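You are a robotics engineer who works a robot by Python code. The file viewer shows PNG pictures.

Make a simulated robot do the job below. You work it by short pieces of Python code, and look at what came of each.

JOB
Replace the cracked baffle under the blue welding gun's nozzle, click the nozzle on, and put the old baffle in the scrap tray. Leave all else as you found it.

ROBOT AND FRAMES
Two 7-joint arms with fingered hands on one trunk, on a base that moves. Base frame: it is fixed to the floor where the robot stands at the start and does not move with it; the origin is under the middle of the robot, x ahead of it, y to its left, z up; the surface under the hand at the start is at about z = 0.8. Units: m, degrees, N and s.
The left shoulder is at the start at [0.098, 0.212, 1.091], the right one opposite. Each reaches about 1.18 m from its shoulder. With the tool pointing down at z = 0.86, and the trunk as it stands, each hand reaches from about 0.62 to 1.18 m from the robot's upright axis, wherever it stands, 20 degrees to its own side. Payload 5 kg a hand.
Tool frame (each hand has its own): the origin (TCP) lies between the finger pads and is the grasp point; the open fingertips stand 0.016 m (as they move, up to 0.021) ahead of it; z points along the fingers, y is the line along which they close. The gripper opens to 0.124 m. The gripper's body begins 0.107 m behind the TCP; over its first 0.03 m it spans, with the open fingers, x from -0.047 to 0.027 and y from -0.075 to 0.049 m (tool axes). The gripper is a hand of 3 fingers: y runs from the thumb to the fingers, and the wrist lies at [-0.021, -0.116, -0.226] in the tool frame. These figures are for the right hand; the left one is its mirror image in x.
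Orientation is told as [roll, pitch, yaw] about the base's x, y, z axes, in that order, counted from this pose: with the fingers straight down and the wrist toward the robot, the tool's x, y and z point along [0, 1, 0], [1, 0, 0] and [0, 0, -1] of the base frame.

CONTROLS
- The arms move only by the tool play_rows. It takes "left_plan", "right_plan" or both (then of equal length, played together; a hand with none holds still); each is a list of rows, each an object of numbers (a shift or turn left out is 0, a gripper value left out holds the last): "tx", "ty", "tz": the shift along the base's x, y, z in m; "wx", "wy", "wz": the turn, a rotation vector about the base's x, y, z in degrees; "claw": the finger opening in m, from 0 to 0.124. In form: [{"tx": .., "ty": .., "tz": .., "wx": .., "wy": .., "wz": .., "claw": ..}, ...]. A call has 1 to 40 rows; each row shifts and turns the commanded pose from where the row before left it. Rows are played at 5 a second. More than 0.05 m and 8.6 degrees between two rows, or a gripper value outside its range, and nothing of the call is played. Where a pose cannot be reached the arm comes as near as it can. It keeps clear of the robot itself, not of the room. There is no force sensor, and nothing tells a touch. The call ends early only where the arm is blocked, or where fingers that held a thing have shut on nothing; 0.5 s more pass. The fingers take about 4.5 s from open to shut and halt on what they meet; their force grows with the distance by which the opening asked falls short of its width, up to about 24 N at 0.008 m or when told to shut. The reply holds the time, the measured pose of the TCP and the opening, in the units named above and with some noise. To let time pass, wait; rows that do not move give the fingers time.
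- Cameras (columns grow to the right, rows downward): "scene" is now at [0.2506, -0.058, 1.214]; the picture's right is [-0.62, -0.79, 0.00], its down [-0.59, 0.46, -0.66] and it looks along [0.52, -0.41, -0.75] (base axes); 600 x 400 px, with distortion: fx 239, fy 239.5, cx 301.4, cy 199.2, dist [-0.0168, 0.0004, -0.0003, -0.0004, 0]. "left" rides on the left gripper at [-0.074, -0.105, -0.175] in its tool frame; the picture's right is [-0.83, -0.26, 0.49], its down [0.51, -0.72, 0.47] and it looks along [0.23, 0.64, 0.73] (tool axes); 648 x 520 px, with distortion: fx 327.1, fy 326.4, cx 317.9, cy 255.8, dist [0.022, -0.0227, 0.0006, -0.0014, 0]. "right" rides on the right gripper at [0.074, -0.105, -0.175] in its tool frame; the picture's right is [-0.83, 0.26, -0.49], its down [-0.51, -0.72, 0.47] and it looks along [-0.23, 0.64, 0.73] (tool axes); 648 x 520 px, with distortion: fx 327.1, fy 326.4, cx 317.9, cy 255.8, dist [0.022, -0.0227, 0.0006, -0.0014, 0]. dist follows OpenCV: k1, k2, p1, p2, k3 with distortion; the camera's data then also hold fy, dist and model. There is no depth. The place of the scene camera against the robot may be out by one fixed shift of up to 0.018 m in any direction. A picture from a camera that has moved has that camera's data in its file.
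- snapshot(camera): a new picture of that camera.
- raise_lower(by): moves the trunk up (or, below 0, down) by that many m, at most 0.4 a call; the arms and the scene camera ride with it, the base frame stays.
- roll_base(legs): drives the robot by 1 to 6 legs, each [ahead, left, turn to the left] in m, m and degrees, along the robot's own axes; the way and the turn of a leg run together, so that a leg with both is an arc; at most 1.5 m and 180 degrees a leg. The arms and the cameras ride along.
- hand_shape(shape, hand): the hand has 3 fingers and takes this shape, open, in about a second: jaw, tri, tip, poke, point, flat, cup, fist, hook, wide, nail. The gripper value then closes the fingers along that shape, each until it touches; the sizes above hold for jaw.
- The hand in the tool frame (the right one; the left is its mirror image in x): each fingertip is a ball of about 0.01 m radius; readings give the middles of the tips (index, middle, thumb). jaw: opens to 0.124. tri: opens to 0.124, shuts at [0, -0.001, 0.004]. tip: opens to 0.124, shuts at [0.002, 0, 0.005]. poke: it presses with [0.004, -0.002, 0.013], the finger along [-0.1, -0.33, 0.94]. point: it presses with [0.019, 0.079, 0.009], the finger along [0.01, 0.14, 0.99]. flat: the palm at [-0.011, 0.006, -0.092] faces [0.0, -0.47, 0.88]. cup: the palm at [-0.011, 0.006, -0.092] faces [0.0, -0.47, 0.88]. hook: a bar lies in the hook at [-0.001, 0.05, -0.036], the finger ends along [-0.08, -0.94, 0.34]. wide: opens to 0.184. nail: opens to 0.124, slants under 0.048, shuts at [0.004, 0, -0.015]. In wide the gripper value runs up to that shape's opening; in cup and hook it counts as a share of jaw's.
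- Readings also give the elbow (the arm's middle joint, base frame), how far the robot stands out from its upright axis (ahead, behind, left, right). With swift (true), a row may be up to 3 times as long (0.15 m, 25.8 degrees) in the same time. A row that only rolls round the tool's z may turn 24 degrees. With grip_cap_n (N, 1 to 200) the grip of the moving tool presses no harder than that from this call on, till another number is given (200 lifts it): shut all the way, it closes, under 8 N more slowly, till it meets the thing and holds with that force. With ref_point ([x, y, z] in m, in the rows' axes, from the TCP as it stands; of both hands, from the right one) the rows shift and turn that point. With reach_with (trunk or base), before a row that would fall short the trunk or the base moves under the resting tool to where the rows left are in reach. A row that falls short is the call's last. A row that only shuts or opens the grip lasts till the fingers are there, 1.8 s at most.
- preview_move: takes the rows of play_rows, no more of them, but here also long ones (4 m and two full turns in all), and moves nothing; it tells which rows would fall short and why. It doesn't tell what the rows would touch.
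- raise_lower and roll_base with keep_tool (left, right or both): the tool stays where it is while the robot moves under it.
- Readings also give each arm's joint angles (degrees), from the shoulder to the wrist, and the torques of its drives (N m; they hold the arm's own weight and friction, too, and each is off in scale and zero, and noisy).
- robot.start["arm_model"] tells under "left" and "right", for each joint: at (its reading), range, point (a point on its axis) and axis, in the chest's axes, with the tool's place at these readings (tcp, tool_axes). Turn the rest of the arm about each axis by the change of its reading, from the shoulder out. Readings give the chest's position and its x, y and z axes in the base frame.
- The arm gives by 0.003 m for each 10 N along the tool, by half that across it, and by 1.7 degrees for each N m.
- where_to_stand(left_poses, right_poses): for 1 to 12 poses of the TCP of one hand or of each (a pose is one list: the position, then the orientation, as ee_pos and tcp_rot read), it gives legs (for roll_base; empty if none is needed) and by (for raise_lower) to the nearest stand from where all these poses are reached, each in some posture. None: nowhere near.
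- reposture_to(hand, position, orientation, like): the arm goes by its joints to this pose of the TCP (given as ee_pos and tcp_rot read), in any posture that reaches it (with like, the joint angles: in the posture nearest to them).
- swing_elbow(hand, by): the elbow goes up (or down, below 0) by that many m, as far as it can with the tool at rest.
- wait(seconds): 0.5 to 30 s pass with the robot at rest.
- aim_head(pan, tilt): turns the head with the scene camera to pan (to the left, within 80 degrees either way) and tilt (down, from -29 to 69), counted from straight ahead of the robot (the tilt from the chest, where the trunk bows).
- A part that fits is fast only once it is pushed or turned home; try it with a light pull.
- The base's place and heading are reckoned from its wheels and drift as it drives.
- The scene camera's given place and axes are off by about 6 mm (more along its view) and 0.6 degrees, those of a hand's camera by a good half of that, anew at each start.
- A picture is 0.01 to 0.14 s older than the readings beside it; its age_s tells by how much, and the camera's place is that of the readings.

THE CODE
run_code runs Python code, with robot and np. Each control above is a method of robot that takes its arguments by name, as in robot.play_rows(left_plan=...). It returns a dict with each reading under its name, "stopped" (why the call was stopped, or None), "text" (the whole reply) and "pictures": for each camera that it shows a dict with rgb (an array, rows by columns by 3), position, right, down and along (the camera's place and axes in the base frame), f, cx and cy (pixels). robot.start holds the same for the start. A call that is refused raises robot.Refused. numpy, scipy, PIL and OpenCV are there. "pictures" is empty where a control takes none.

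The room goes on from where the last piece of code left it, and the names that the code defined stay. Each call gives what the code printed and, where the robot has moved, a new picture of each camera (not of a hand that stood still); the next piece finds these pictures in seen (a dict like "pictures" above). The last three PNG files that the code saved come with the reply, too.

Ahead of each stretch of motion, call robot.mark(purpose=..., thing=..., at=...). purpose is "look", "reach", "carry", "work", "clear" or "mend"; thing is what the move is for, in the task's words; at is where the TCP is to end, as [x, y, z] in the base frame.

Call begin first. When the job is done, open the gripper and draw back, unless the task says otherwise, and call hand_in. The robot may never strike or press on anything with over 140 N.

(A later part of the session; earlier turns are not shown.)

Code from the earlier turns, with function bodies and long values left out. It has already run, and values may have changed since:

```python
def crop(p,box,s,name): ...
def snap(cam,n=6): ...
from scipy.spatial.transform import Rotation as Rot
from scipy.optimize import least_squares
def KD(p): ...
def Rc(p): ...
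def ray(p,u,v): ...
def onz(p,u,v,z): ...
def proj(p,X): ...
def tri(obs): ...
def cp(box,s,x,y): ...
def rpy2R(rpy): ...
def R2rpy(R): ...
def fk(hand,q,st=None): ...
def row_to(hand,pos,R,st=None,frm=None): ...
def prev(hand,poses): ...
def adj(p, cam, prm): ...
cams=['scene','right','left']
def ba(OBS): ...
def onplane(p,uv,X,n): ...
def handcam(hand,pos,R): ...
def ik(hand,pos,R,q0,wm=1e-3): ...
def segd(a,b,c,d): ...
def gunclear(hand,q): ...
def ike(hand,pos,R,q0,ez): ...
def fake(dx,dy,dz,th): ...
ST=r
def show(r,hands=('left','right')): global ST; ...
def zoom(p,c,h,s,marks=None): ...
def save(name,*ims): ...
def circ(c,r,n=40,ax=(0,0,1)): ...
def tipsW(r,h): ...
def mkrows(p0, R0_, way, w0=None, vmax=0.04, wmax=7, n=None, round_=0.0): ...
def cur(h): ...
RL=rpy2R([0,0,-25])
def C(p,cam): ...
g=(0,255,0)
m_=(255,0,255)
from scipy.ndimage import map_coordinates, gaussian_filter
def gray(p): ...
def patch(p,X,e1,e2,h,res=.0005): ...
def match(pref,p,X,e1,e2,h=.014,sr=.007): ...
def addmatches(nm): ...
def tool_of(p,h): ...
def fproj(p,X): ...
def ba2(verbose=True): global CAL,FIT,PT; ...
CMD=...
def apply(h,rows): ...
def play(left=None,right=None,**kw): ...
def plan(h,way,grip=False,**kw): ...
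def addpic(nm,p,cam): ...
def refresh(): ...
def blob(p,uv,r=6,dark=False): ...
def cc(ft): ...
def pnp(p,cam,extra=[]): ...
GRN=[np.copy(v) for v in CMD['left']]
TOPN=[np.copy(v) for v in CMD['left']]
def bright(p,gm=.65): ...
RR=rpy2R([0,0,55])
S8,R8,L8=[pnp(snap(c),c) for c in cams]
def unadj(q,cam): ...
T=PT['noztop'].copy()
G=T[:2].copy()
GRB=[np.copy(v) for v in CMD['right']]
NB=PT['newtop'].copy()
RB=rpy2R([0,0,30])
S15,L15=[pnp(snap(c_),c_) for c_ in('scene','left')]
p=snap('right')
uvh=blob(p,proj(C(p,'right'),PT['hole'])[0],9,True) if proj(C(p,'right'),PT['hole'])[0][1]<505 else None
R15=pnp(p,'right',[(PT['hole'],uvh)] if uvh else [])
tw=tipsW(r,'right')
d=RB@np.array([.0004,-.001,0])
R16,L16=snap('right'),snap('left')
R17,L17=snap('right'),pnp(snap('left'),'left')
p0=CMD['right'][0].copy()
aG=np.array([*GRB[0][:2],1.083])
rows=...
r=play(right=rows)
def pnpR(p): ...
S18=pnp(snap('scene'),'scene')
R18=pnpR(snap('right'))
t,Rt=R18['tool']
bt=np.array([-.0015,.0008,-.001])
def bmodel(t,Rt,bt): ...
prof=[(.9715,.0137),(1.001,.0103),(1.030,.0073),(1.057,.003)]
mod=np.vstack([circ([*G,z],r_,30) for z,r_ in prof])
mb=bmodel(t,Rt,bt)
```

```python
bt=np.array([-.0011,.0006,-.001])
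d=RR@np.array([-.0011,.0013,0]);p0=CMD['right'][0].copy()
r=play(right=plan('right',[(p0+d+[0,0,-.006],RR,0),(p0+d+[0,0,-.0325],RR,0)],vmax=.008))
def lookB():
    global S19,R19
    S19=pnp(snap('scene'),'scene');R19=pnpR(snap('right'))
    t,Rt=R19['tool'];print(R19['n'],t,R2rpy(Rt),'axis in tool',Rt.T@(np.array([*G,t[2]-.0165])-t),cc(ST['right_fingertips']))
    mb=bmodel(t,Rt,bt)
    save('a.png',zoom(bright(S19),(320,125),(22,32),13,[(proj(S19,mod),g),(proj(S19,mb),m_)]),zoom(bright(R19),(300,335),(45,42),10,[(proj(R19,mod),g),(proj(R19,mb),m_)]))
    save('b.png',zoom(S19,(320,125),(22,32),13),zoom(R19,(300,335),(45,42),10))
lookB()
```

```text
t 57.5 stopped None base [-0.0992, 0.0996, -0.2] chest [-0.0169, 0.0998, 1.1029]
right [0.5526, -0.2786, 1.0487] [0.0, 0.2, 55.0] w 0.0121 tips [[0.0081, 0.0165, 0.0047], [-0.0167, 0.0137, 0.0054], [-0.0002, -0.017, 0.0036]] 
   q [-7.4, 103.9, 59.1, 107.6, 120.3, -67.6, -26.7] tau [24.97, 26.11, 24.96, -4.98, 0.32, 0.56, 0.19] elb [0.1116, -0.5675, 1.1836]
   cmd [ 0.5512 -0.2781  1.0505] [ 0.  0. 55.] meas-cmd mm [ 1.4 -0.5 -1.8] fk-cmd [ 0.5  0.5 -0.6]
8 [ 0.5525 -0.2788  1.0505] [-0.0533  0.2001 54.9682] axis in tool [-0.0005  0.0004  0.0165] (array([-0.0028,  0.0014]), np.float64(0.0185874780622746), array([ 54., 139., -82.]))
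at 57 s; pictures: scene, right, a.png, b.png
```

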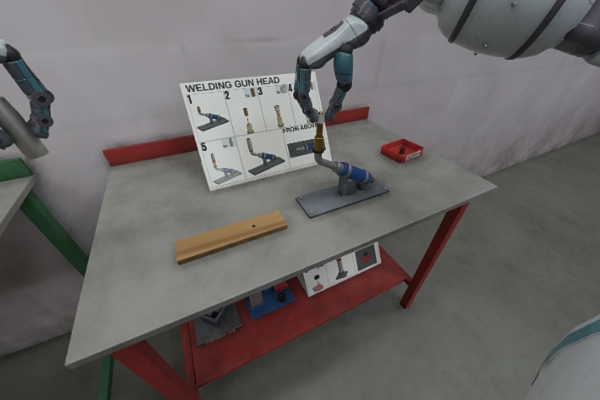

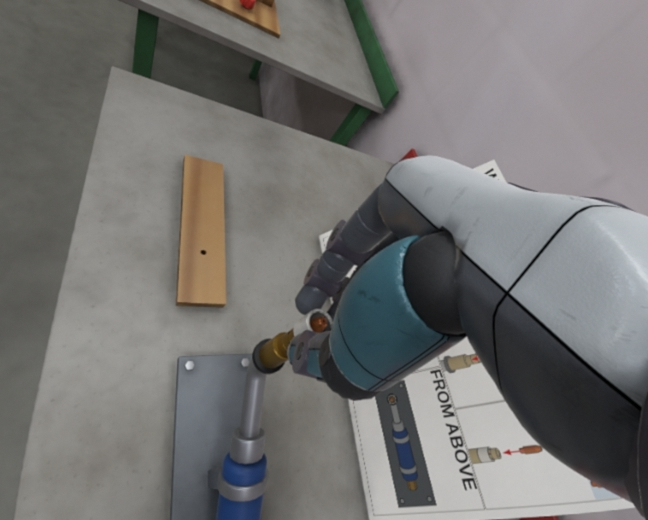

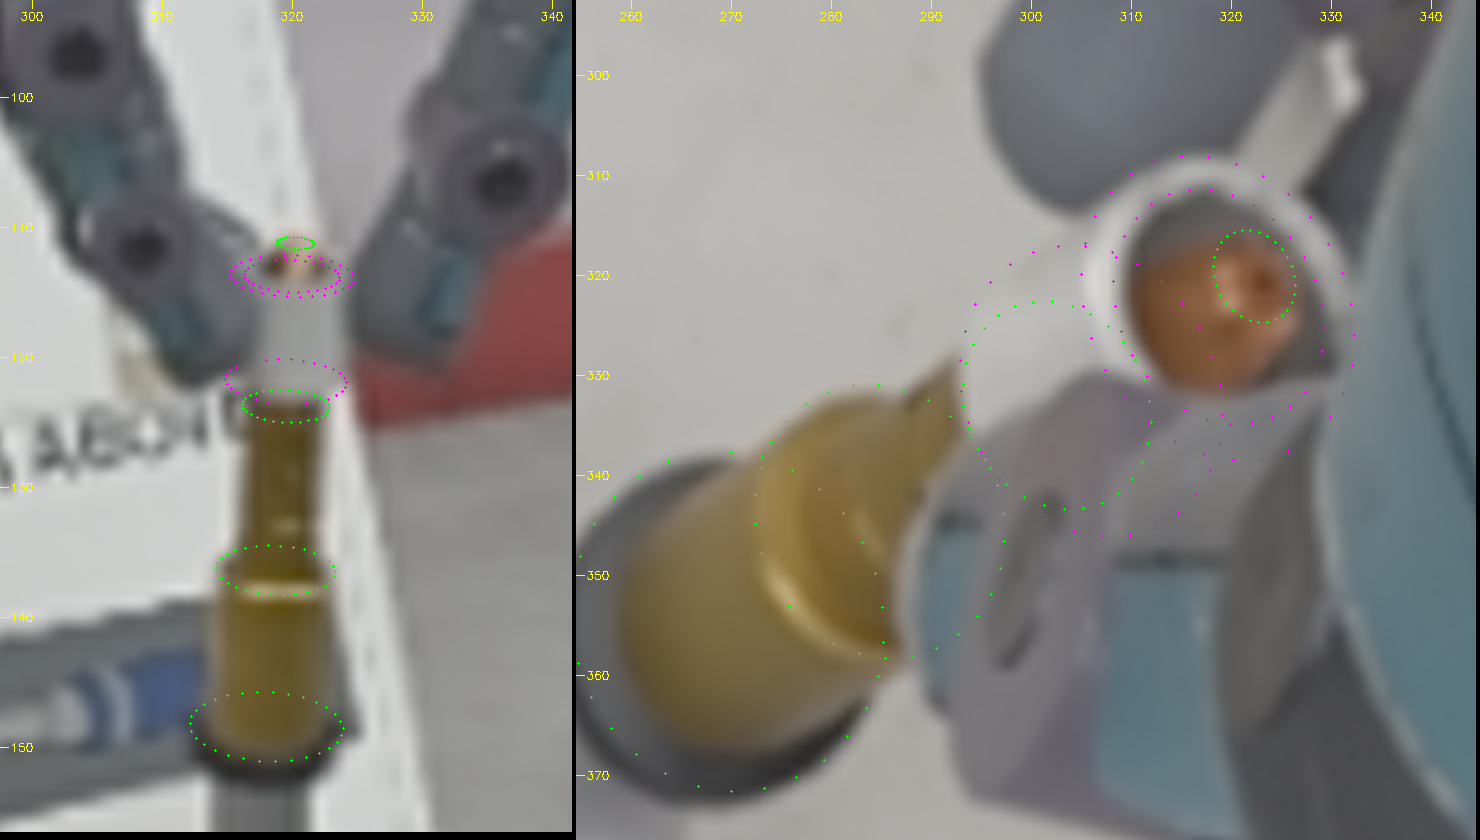

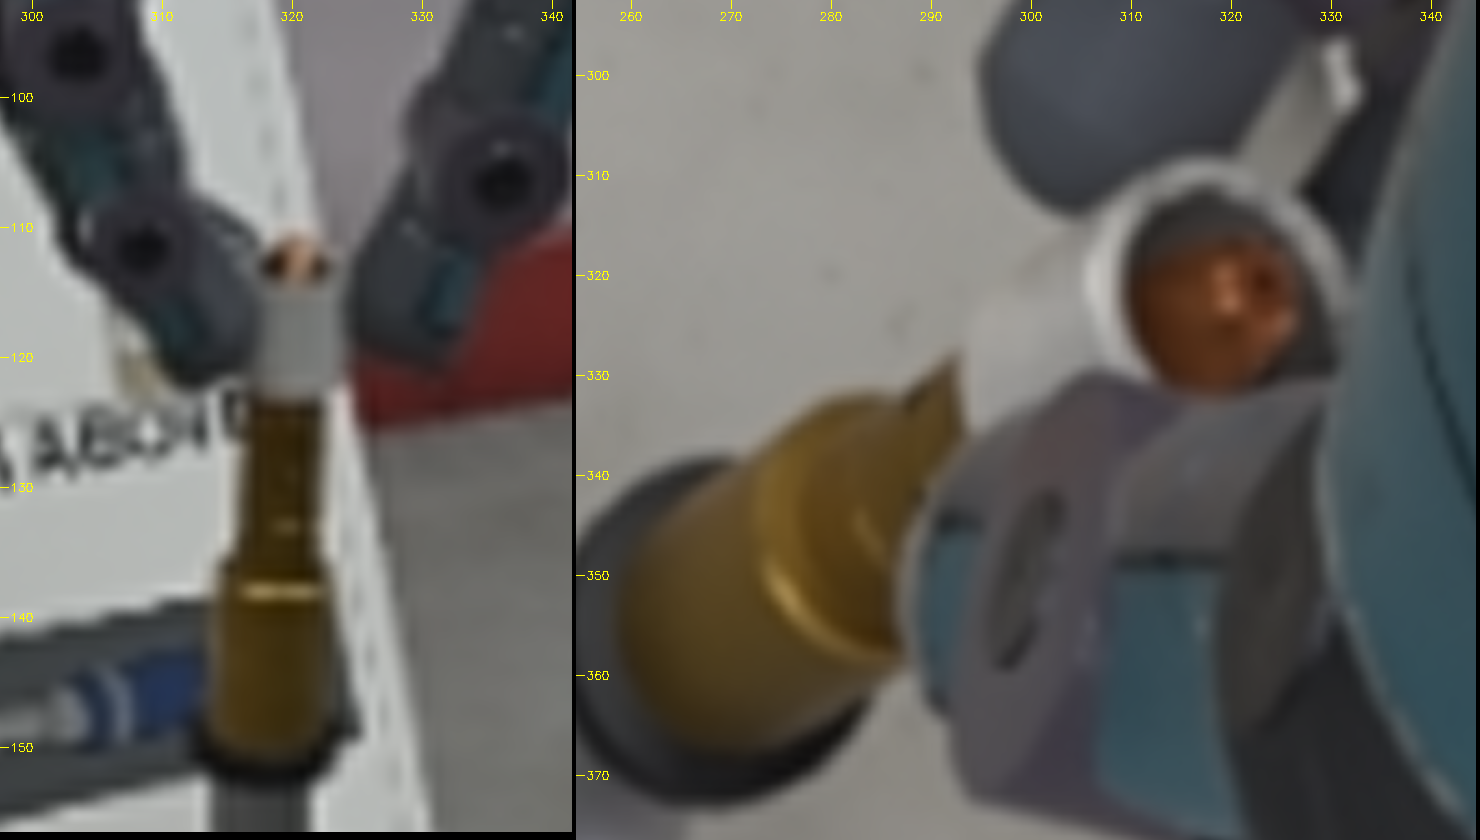

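```python
d=RR@np.array([0,-.0002,0])
r=play(right=[{'tz':-.002,'tx':d[0],'ty':d[1]}]+[{'tz':-.0025}]*4)
lookB()
```

```text
t 58.9 stopped None base [-0.0992, 0.0996, -0.2] chest [-0.0171, 0.0998, 1.1029]
right [0.5519, -0.2792, 1.0373] [0.0, 0.2, 55.0] w 0.0102 tips [[0.009, 0.0157, 0.0044], [-0.0167, 0.0137, 0.0054], [0.0008, -0.0173, 0.0039]] 
   q [-7.9, 103.4, 58.5, 108.2, 119.7, -66.7, -27.0] tau [24.11, 26.38, 25.02, -4.91, 0.27, 0.48, 0.19] elb [0.1119, -0.5727, 1.178]
   cmd [ 0.5511 -0.2783  1.0385] [ 0.  0. 55.] meas-cmd mm [ 0.8 -0.9 -1.2] fk-cmd [-0.  -0.  -0.4]
8 [ 0.5516 -0.2795  1.0383] [-0.1002  0.1239 54.9619] axis in tool [-0.0008  0.0014  0.0165] (array([-0.0028,  0.0011]), np.float64(0.018758697168858106), array([ 51., 138., -79.]))
at 59 s; pictures: scene, right, a.png, b.png
```

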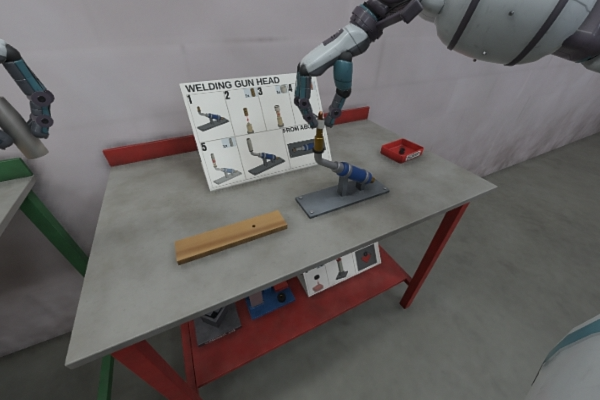

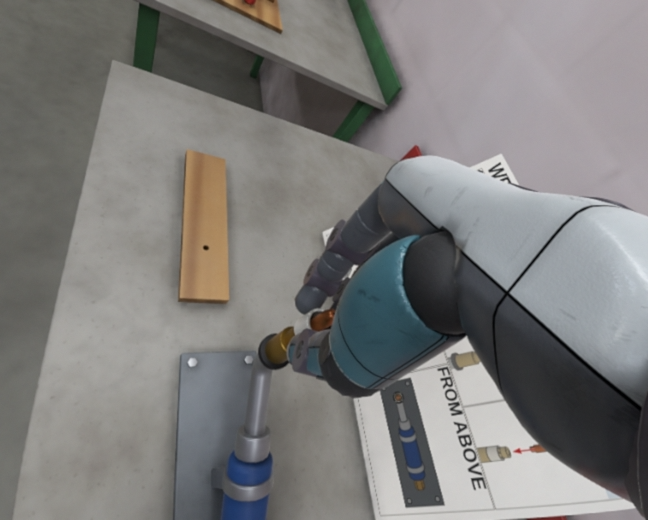

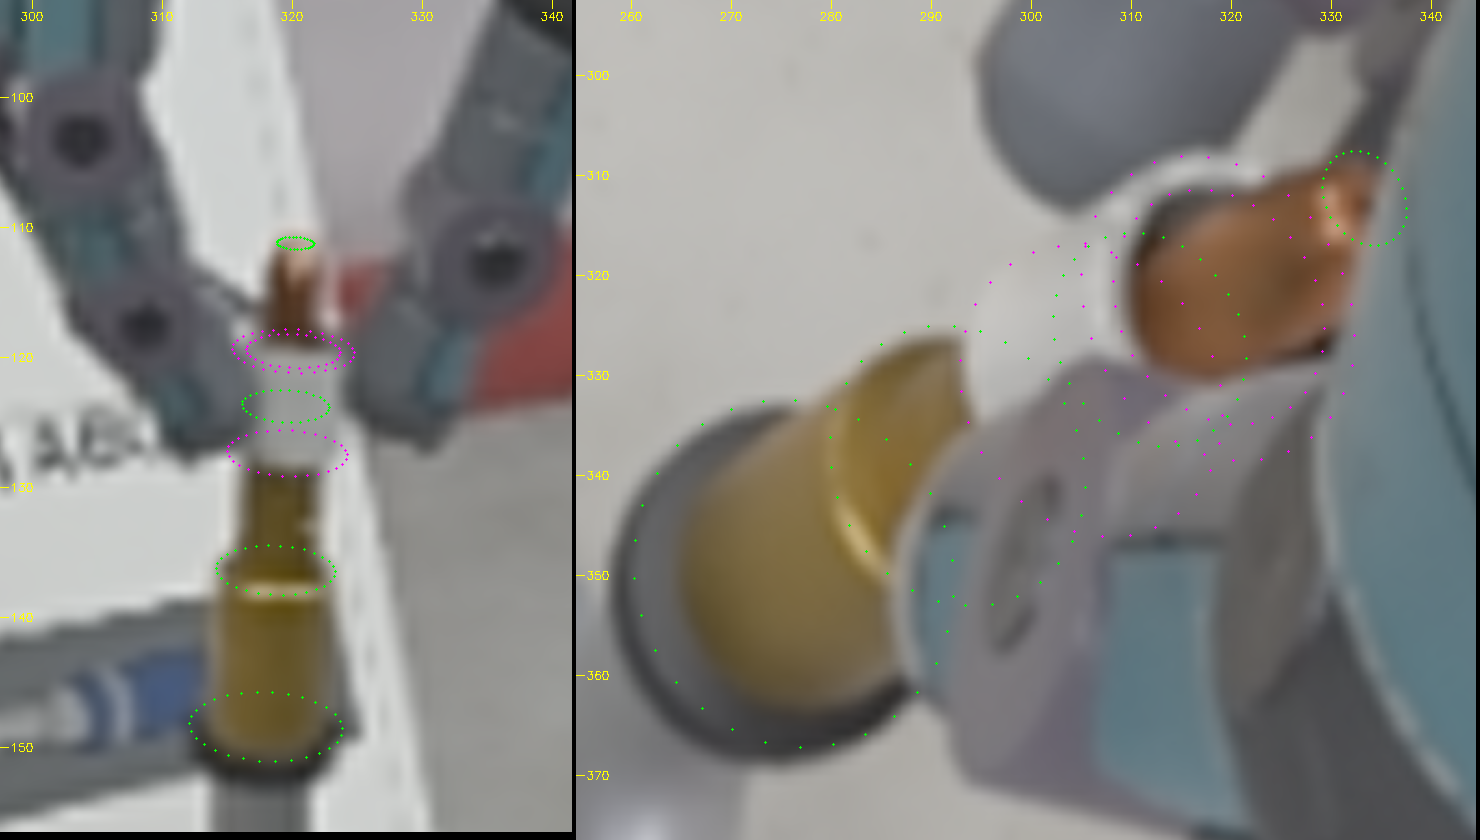

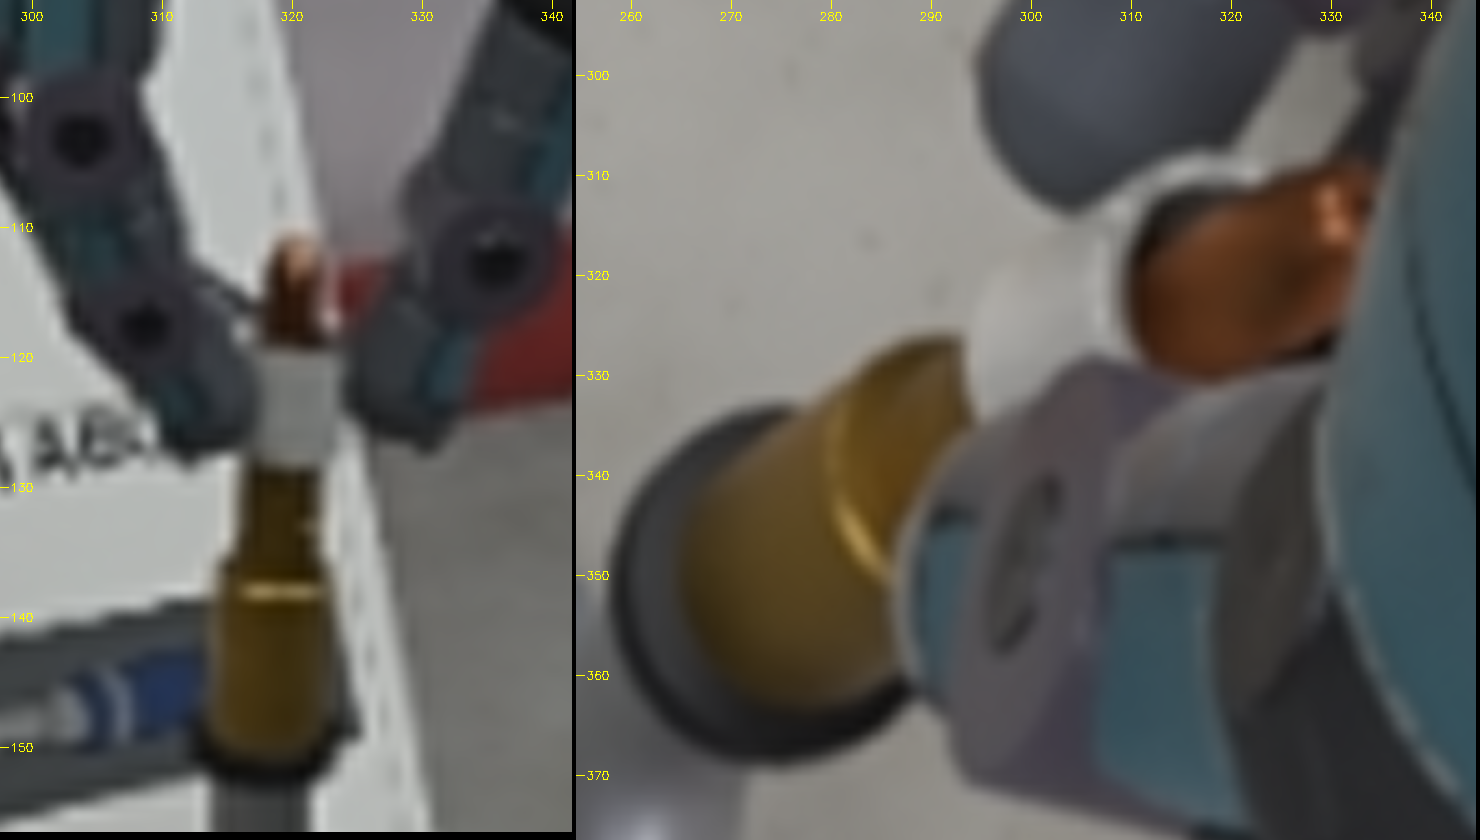

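```python
d=RR@np.array([0,.0004,0])
r=play(right=[{'tz':-.003,'tx':d[0],'ty':d[1]}]+[{'tz':z} for z in(-.005,-.005,-.004,-.003,-.002,-.0008)])
lookB()
```

```text
t 60.4 stopped None base [-0.0993, 0.0996, -0.2] chest [-0.0171, 0.0999, 1.1029]
right [0.5521, -0.2782, 1.016] [0.0, 0.2, 55.0] w 0.0101 tips [[0.009, 0.0157, 0.0044], [-0.0157, 0.0123, 0.0048], [0.0008, -0.0173, 0.0039]] 
   q [-8.9, 102.8, 57.3, 109.2, 118.7, -64.7, -27.5] tau [23.97, 26.21, 24.25, -4.7, 0.2, 0.4, 0.2] elb [0.1066, -0.5727, 1.1753]
   cmd [ 0.5513 -0.278   1.0157] [ 0.  0. 55.] meas-cmd mm [ 0.8 -0.2  0.3] fk-cmd [0.2 0.6 0.6]
10 [ 0.5525 -0.2786  1.0166] [-0.0647  0.2416 54.9623] axis in tool [-0.0006  0.0002  0.0165] (array([-0.0015,  0.0008]), np.float64(0.018248170570264222), array([ 55., 141., -83.]))
at 60 s; pictures: scene, right, a.png, b.png
```

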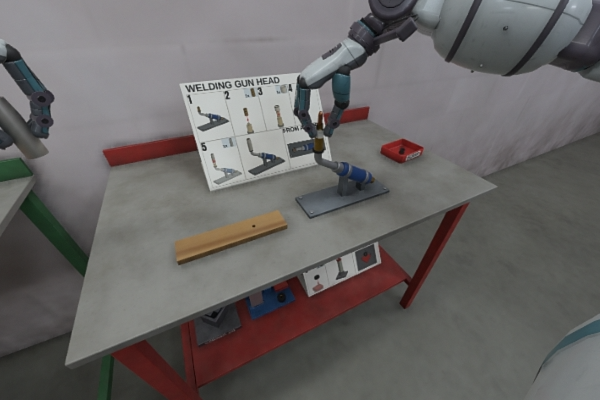

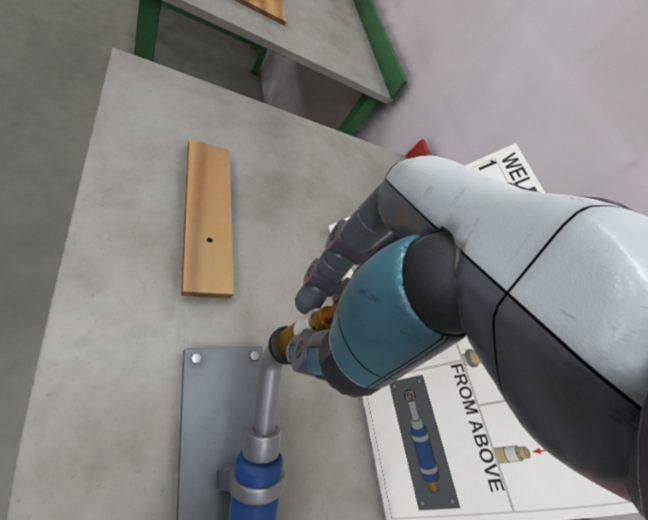

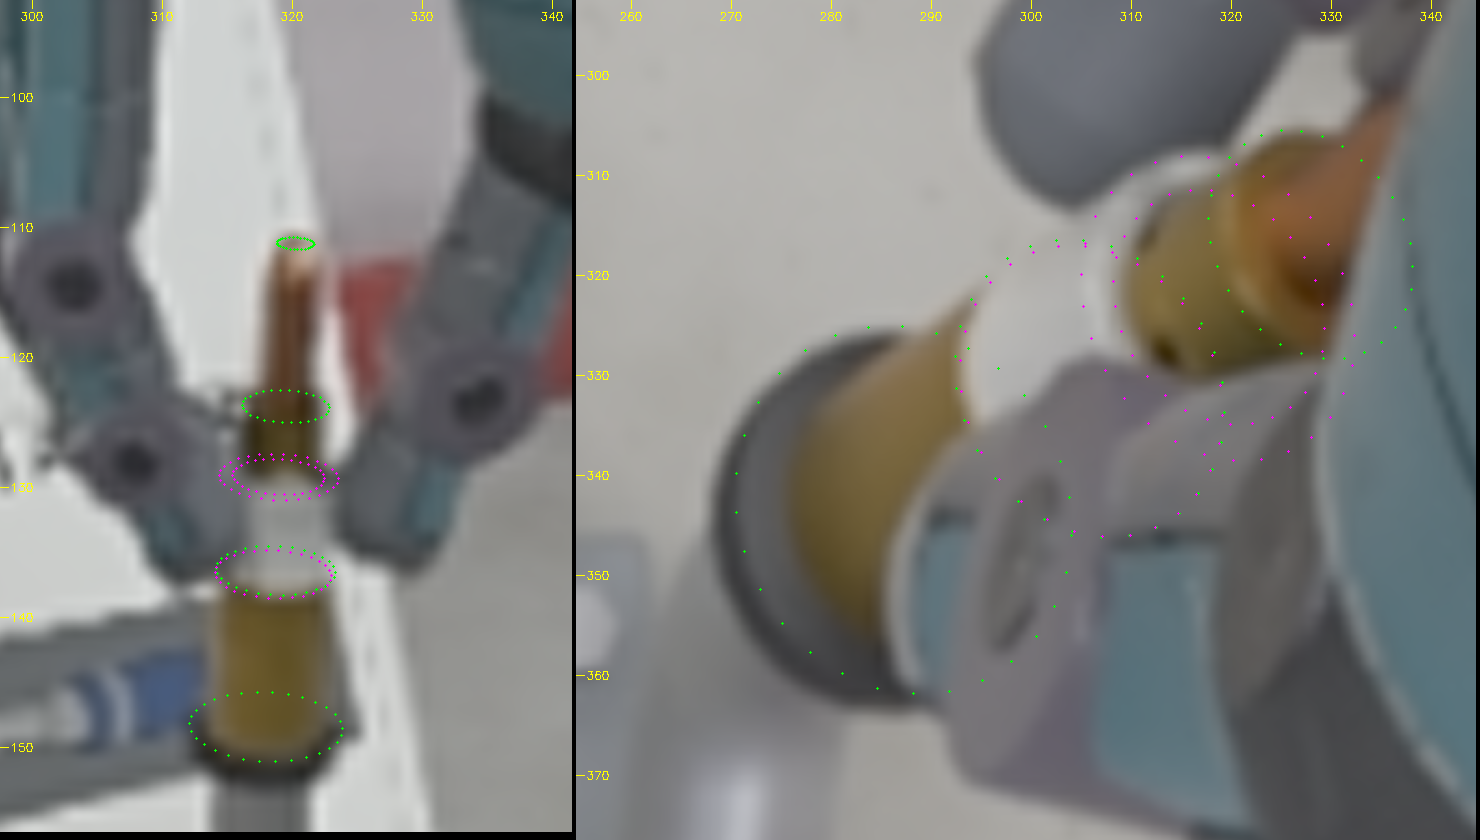

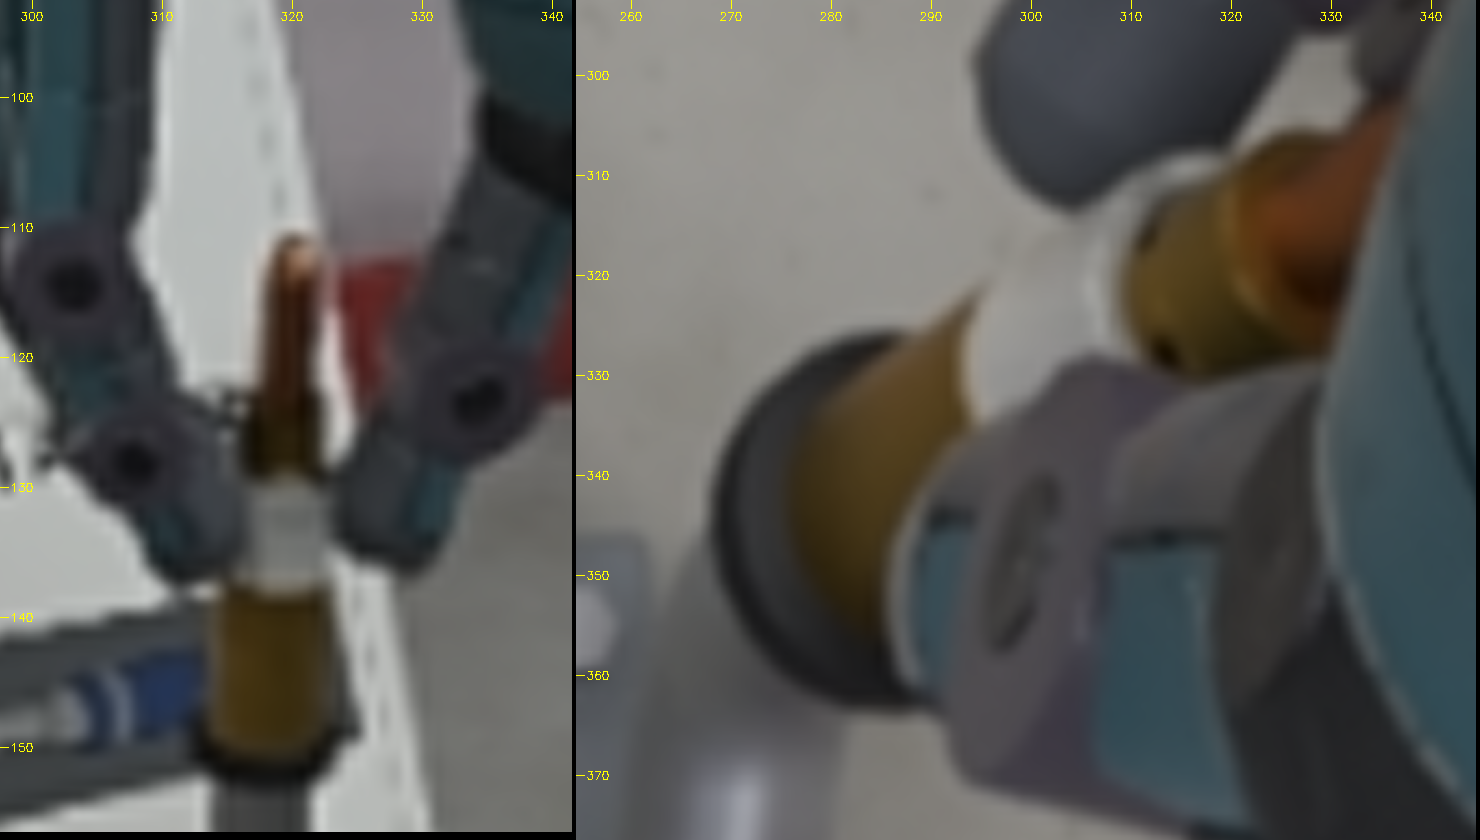

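```python
p0=CMD['right'][0].copy();obsR=np.array([.56,-.495,1.09])
robot.mark(purpose='clear',thing="the new baffle",at=obsR.tolist())
r=play(right=[{'claw':.034}]+[{'tz':z,'claw':w} for z,w in((.006,.038),(.014,.042),(.02,.046),(.02,.05),(.016,.05))])
S20=snap('scene');R20=snap('right')
rr=plan('right',[(obsR,RR,0)],n=9)
rl=plan('left',[(TOPN[0]+[.008,.04,.008],RL,0),(TOPN[0]+[0,0,-.004],RL,0)],n=17,round_=.7)
rr=rr+[{} for _ in range(len(rl)-len(rr))]
print(robot.preview_move(left_plan=rl,right_plan=rr)['text'][:60])
robot.mark(purpose='carry',thing="the welding gun's nozzle",at=GRN[0].tolist())
r=play(left=rl,right=rr);print(cc(r['left_fingertips']))
S21,R21,L21=[pnp(snap(c_),c_) for c_ in cams]
t,Rt=L21['tool'];print(L21['n'],R21['n'],t,R2rpy(Rt),Rt.T@(T-t))
save('a.png',zoom(bright(S8),(319,132),(14,26),12),zoom(bright(S20),(319,132),(14,26),12),zoom(R8,(272,360),(36,30),6),zoom(R20,(272,360),(36,30),6))
cR=proj(R21,[*G,1.05])[0]
save('b.png',zoom(S21,(320,110),(25,55),8,[(proj(S21,mod),g)]),zoom(R21,cR,(60,90),5,[(proj(R21,mod),g)]))
save('c.png',zoom(L21,(340,335),(70,60),8,[(proj(L21,mod),g)]))
```

```text
t 63.2 stopped None base [-0.0993, 0.0996, -0.2] chest [-0.0172, 0.0997, 1.1036]
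right [0.5517, -0.2787, 1.0909] [0.0, 0.2, 55.0] w 0.0487 tips [[0.0088, 0.0352, 0.0052], [-0.015, 0.0351, 0.0049], [0.0004, -0.0351, 0.0045]] 
   q [-6.7, 105.3, 62.4, 105.5, 121.8, -71.2, -25.7] tau [24.29, 27.35, 24.12, -5.15, 0.29, 0.57, 0.19] elb [0.12, -0.5658, 1.1959]
   cmd [ 0.5513 -0.278   1.0917] [ 0.  0. 55.] meas-cmd mm [ 0.4 -0.7 -0.8] fk-cmd [-0.6  0.7 -0.6]
every row is in reach
left fingertips at the last pose, as n
t 66.9 stopped None base [-0.0993, 0.0997, -0.2] chest [-0.0171, 0.0996, 1.103]
left [0.5531, -0.2774, 1.1117] [-0.1, 0.3, -24.9] w 0.0197 tips [[-0.0081, 0.0173, 0.0044], [0.0164, 0.016, 0.0054], [0.0, -0.0217, 0.0035]] 
   q [150.7, -5.3, -86.1, 83.3, 80.8, -78.9, 67.6] tau [32.38, 19.3, 23.77, -8.0, 0.01, 0.24, 0.1] elb [0.4281, 0.2284, 1.2915]
right [0.5597, -0.4959, 1.0896] [0.0, 0.0, 54.9] w 0.0487 tips [[0.0088, 0.0352, 0.0052], [-0.015, 0.0351, 0.0049], [0.0004, -0.0351, 0.0045]] 
   q [-6.0, 100.9, 60.5, 81.9, 124.8, -85.4, -49.7] tau [23.45, 33.28, 24.25, -2.49, 0.73, 0.37, 0.15] elb [0.0919, -0.5732, 1.1695]
   cmd [ 0.551  -0.2774  1.1098] [  0.   0. -25.] meas-cmd mm [ 2.1 -0.   1.9] fk-cmd [0.9 0.5 2.3]
   cmd [ 0.56  -0.495  1.09 ] [ 0.  0. 55.] meas-cmd mm [-0.3 -0.9 -0.4] fk-cmd [-1.   0.5  0.1]
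(array([ 0.0032, -0.0007]), np.float64(0.021258819819028354), array([122.,  52., -99.]))
10 23 [ 0.5523 -0.2781  1.112 ] [ -0.006    0.2377 -24.9306] [-0.0003  0.0012  0.0551]
at 67 s; pictures: scene, right, left, a.png, b.png, c.png
```

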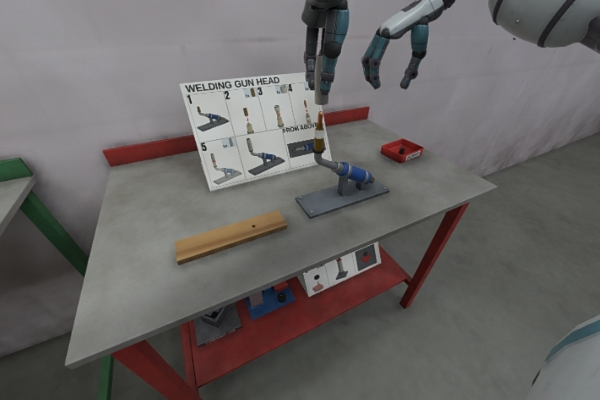

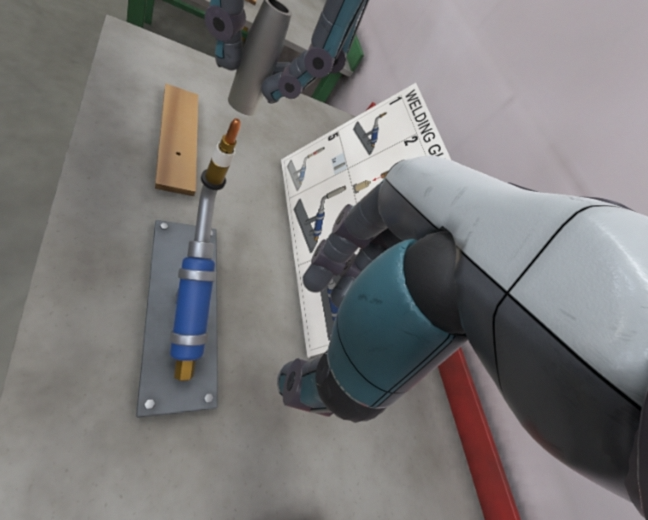

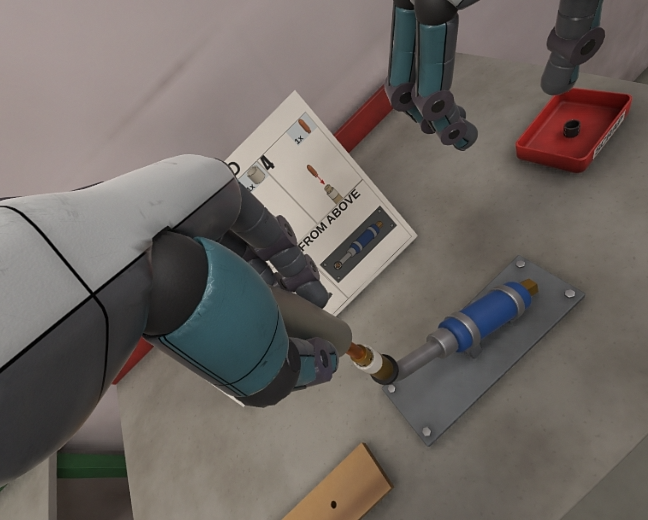

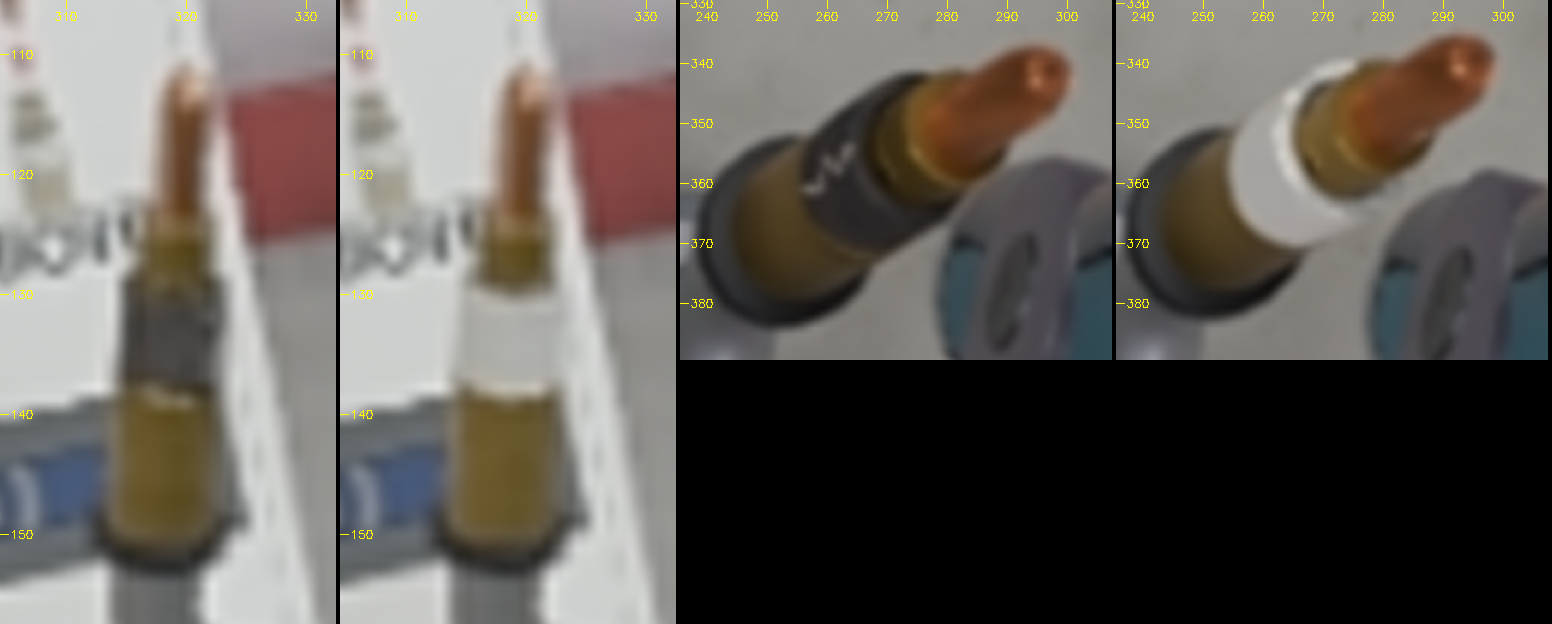

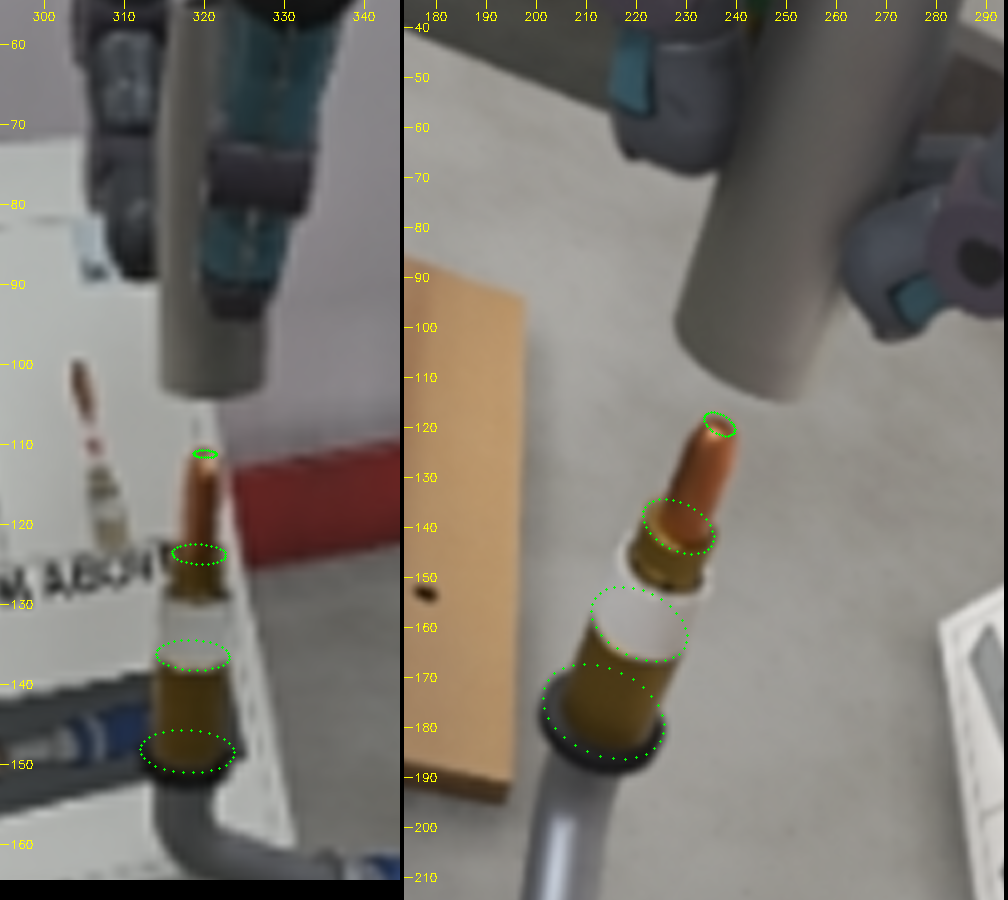

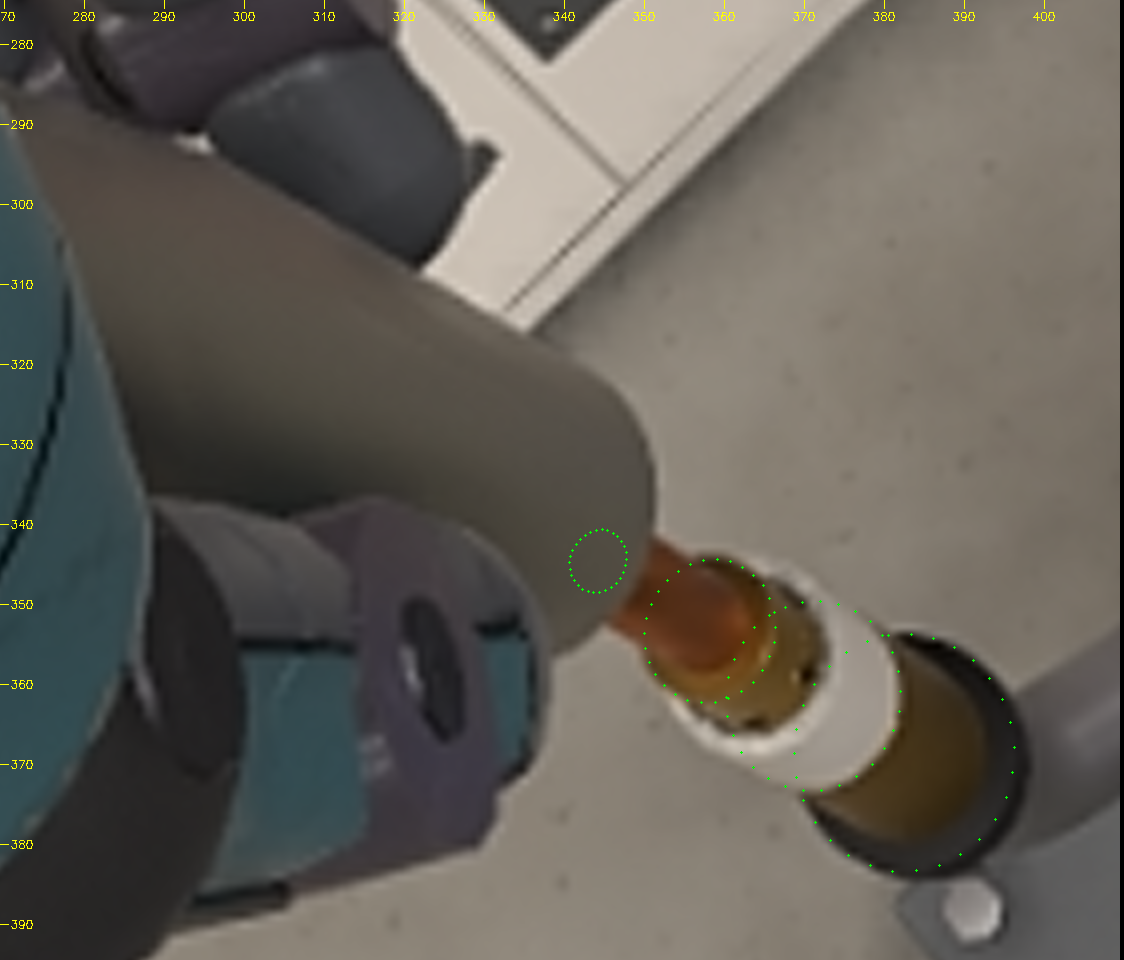

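```python
from scipy.spatial import ConvexHull
def sil(p,x):
    c=x[:3];ax=np.array([x[3],x[4],1]);ax/=np.linalg.norm(ax);r_=x[5]
    v=p['position']-c;v=v-ax*(v@ax);D=np.linalg.norm(v);a=v/D;b=np.cross(ax,a);th=np.arccos(r_/D)
    hs=np.linspace(.003,.055,18)
    P1=[c+ax*h+r_*(a*np.cos(th)+b*np.sin(th)) for h in hs[::-1]]
    P2=[c+r_*(a*np.cos(t_)+b*np.sin(t_)) for t_ in np.linspace(th*.75,-th*.75,14)]
    P3=[c+ax*h+r_*(a*np.cos(th)-b*np.sin(th)) for h in hs]
    uv=[];nn=[]
    for P_ in(P1,P2,P3):
        u_=fproj(p,np.array(P_));d_=np.gradient(u_,axis=0);d_/=np.linalg.norm(d_,axis=1)[:,None];uv.append(u_);nn.append(d_[:,::-1]*[1,-1])
    return np.vstack(uv),np.vstack(nn)
def edges(p,uv,nn,w=2.):
    s=np.arange(-w-.5,w+.51,.1);Q=uv[:,None]+nn[:,None]*s[None,:,None]
    I=map_coordinates(gray(p),[Q[...,1],Q[...,0]],order=3,mode='nearest');gd=np.abs(I[:,10:]-I[:,:-10]);k=gd.argmax(1)
    ok=(gd.max(1)>7)&(k>0)&(k<gd.shape[1]-1);return uv+nn*s[5:-5][k][:,None],ok
def fitnoz(views,x0,use):
    x=np.array(x0,float)
    for it in range(4):
        E=[]
        for p,u_ in zip(views,use):
            uv,nn=sil(p,x);e,ok=edges(p,uv,nn,2.5 if it<2 else 1.5);m=np.zeros(50,bool);m[u_]=True;E.append((e,nn,ok&m))
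        f=lambda x:np.concatenate([((sil(p,x)[0]-e)*nn).sum(1)[ok] for p,(e,nn,ok) in zip(views,E)])
        s=least_squares(f,x,x_scale=[.001]*3+[.01]*2+[.001],loss='cauchy',f_scale=.25);x=s.x
    print('bottom',x[:3],'off mm',((x[:2]-G)*1e3).round(2),'tilt deg',np.degrees(x[3:5]).round(2),'r',x[5].round(4),'rms',np.sqrt(np.median(s.fun**2)).round(2),len(s.fun))
    return x,E
A_=np.arange(50)
x,E=fitnoz([S21,R21,L21],[*G,1.075,0,0,.0137],[A_,A_,A_])
def shown(views,x,E,name='a.png'):
    ims=[]
    for p,(e,nn,ok),(h,s) in zip(views,E,[((20,40),10),((40,66),6),((55,50),8)]):
        uv,_=sil(p,x);ax=np.array([x[3],x[4],1]);ims.append(zoom(p,proj(p,x[:3]+ax*.035)[0],h,s,[(uv,g),(e[ok],m_),(proj(p,circ(x[:3]+ax*.0855,.0105,30,ax)),g)]))
    save(name,*ims)
shown([S21,R21,L21],x,E)
x2,E2=fitnoz([FIT['S2'],FIT['R2'],FIT['L2']],[*G,.9715,0,0,.0137],[np.r_[0:18,32:50]]*2+[A_])
```

```text
bottom [ 0.5524 -0.2794  1.0751] off mm [-0.66 -0.58] tilt deg [0.25 3.57] r 0.0137 rms 0.16 100
bottom [ 0.5532 -0.2788  0.9709] off mm [ 0.17 -0.01] tilt deg [0.11 0.04] r 0.0139 rms 0.1 119
at 67 s; pictures: a.png
```

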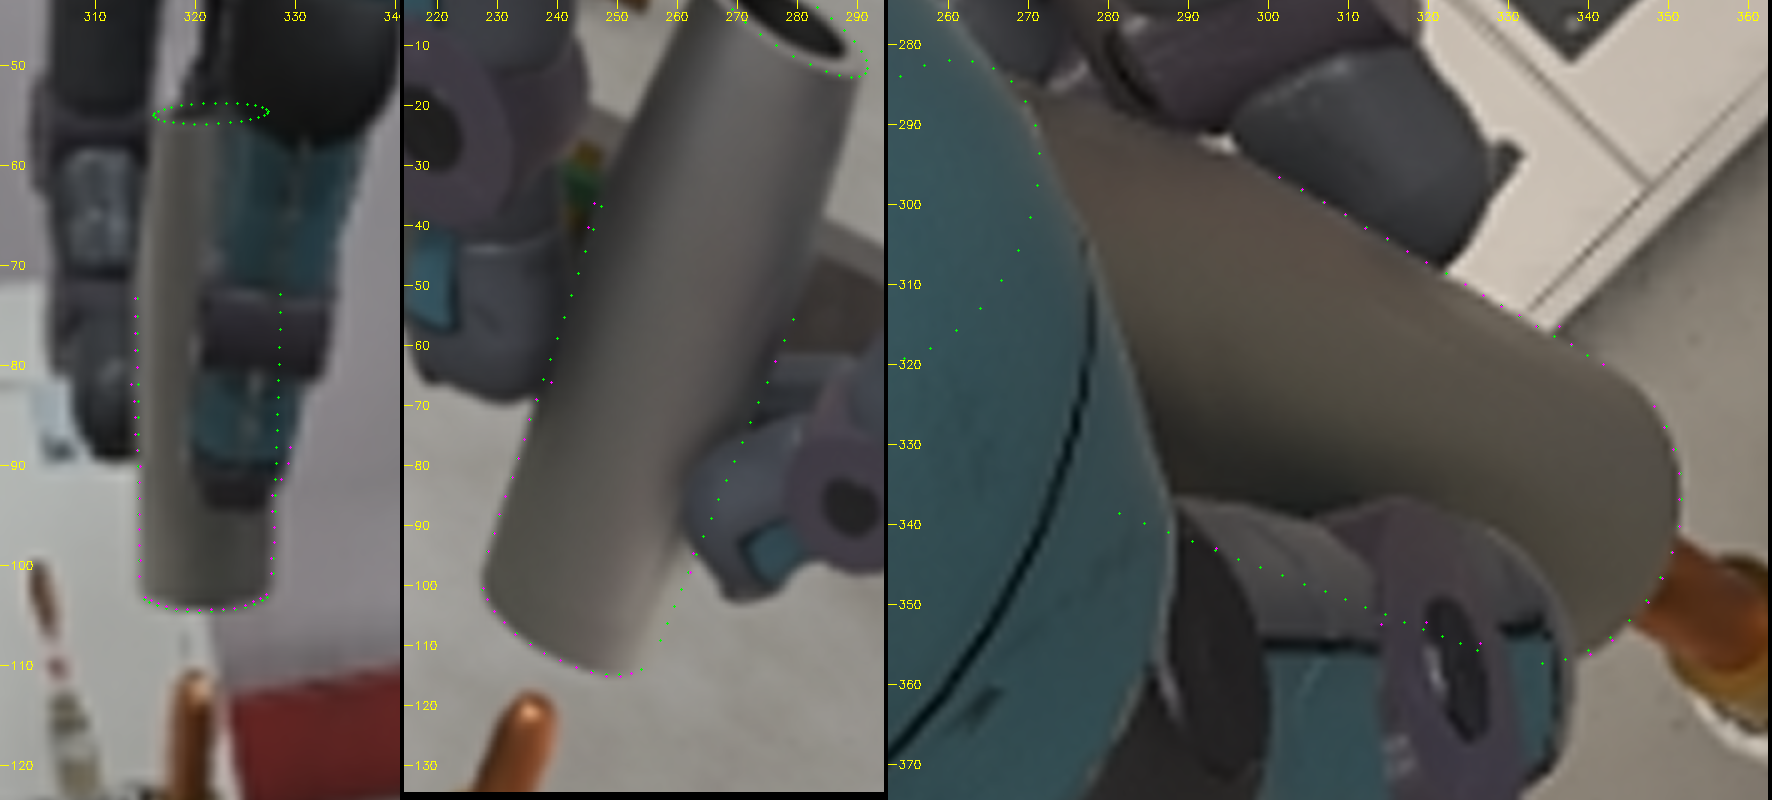

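```python
def noz_goal(x,t,zb):
    ax=np.array([x[3],x[4],1]);ax/=np.linalg.norm(ax);w=np.cross(ax,[0,0,1.]);dR=Rot.from_rotvec(w).as_matrix()
    tn=np.array([*G,zb])+dR@(t-x[:3]);return CMD['left'][0]+tn-t,dR@CMD['left'][1]
pg,Rg=noz_goal(x,L21['tool'][0],1.024);print(pg,R2rpy(Rg))
rows=plan('left',[(pg+[0,0,.036],Rg,0),(pg,Rg,0)],vmax=.008,wmax=2)
r=play(left=rows)
def lookN(zb):
    global SN,RN,LN,x,E
    SN,RN,LN=[pnp(snap(c_),c_) for c_ in cams];print(cc(ST['left_fingertips']),LN['tool'][0],R2rpy(LN['tool'][1]))
    x,E=fitnoz([SN,RN,LN],[*G,zb,0,0,.0137],[A_,A_,A_]);shown([SN,RN,LN],x,E)
    print('in hand',LN['tool'][1].T@(x[:3]-LN['tool'][0]))
    save('b.png',zoom(SN,(320,120),(20,40),10),zoom(RN,(232,135),(45,66),6),zoom(LN,(335,335),(55,50),8))
lookN(1.024)
```

```text
[ 0.5515 -0.2791  1.0587] [  3.3378   1.2777 -24.9628]
t 69.0 stopped None base [-0.0992, 0.0996, -0.2] chest [-0.0169, 0.0997, 1.1032]
left [0.5534, -0.279, 1.0609] [3.3, 1.3, -24.9] w 0.0192 tips [[-0.0081, 0.0173, 0.0044], [0.0149, 0.0158, 0.0059], [-0.0003, -0.0217, 0.0029]] 
   q [148.9, -6.9, -89.5, 84.3, 78.6, -79.0, 68.7] tau [32.06, 16.34, 25.37, -9.2, -0.44, 0.05, 0.03] elb [0.4309, 0.2173, 1.2737]
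   cmd [ 0.5515 -0.2791  1.0587] [  3.3   1.3 -25. ] meas-cmd mm [1.9 0.1 2.2] fk-cmd [0.4 0.7 1.7]
(array([ 0.0023, -0.0009]), np.float64(0.020949472544002555), array([120.,  53., -97.])) [ 0.5523 -0.2801  1.0601] [  3.5085   1.259  -24.8583]
bottom [ 0.552  -0.2799  1.0232] off mm [-1.05 -1.11] tilt deg [0.73 1.62] r 0.0141 rms 0.2 114
in hand [-0.0022  0.0004  0.0368]
at 69 s; pictures: scene, left, a.png, b.png
```

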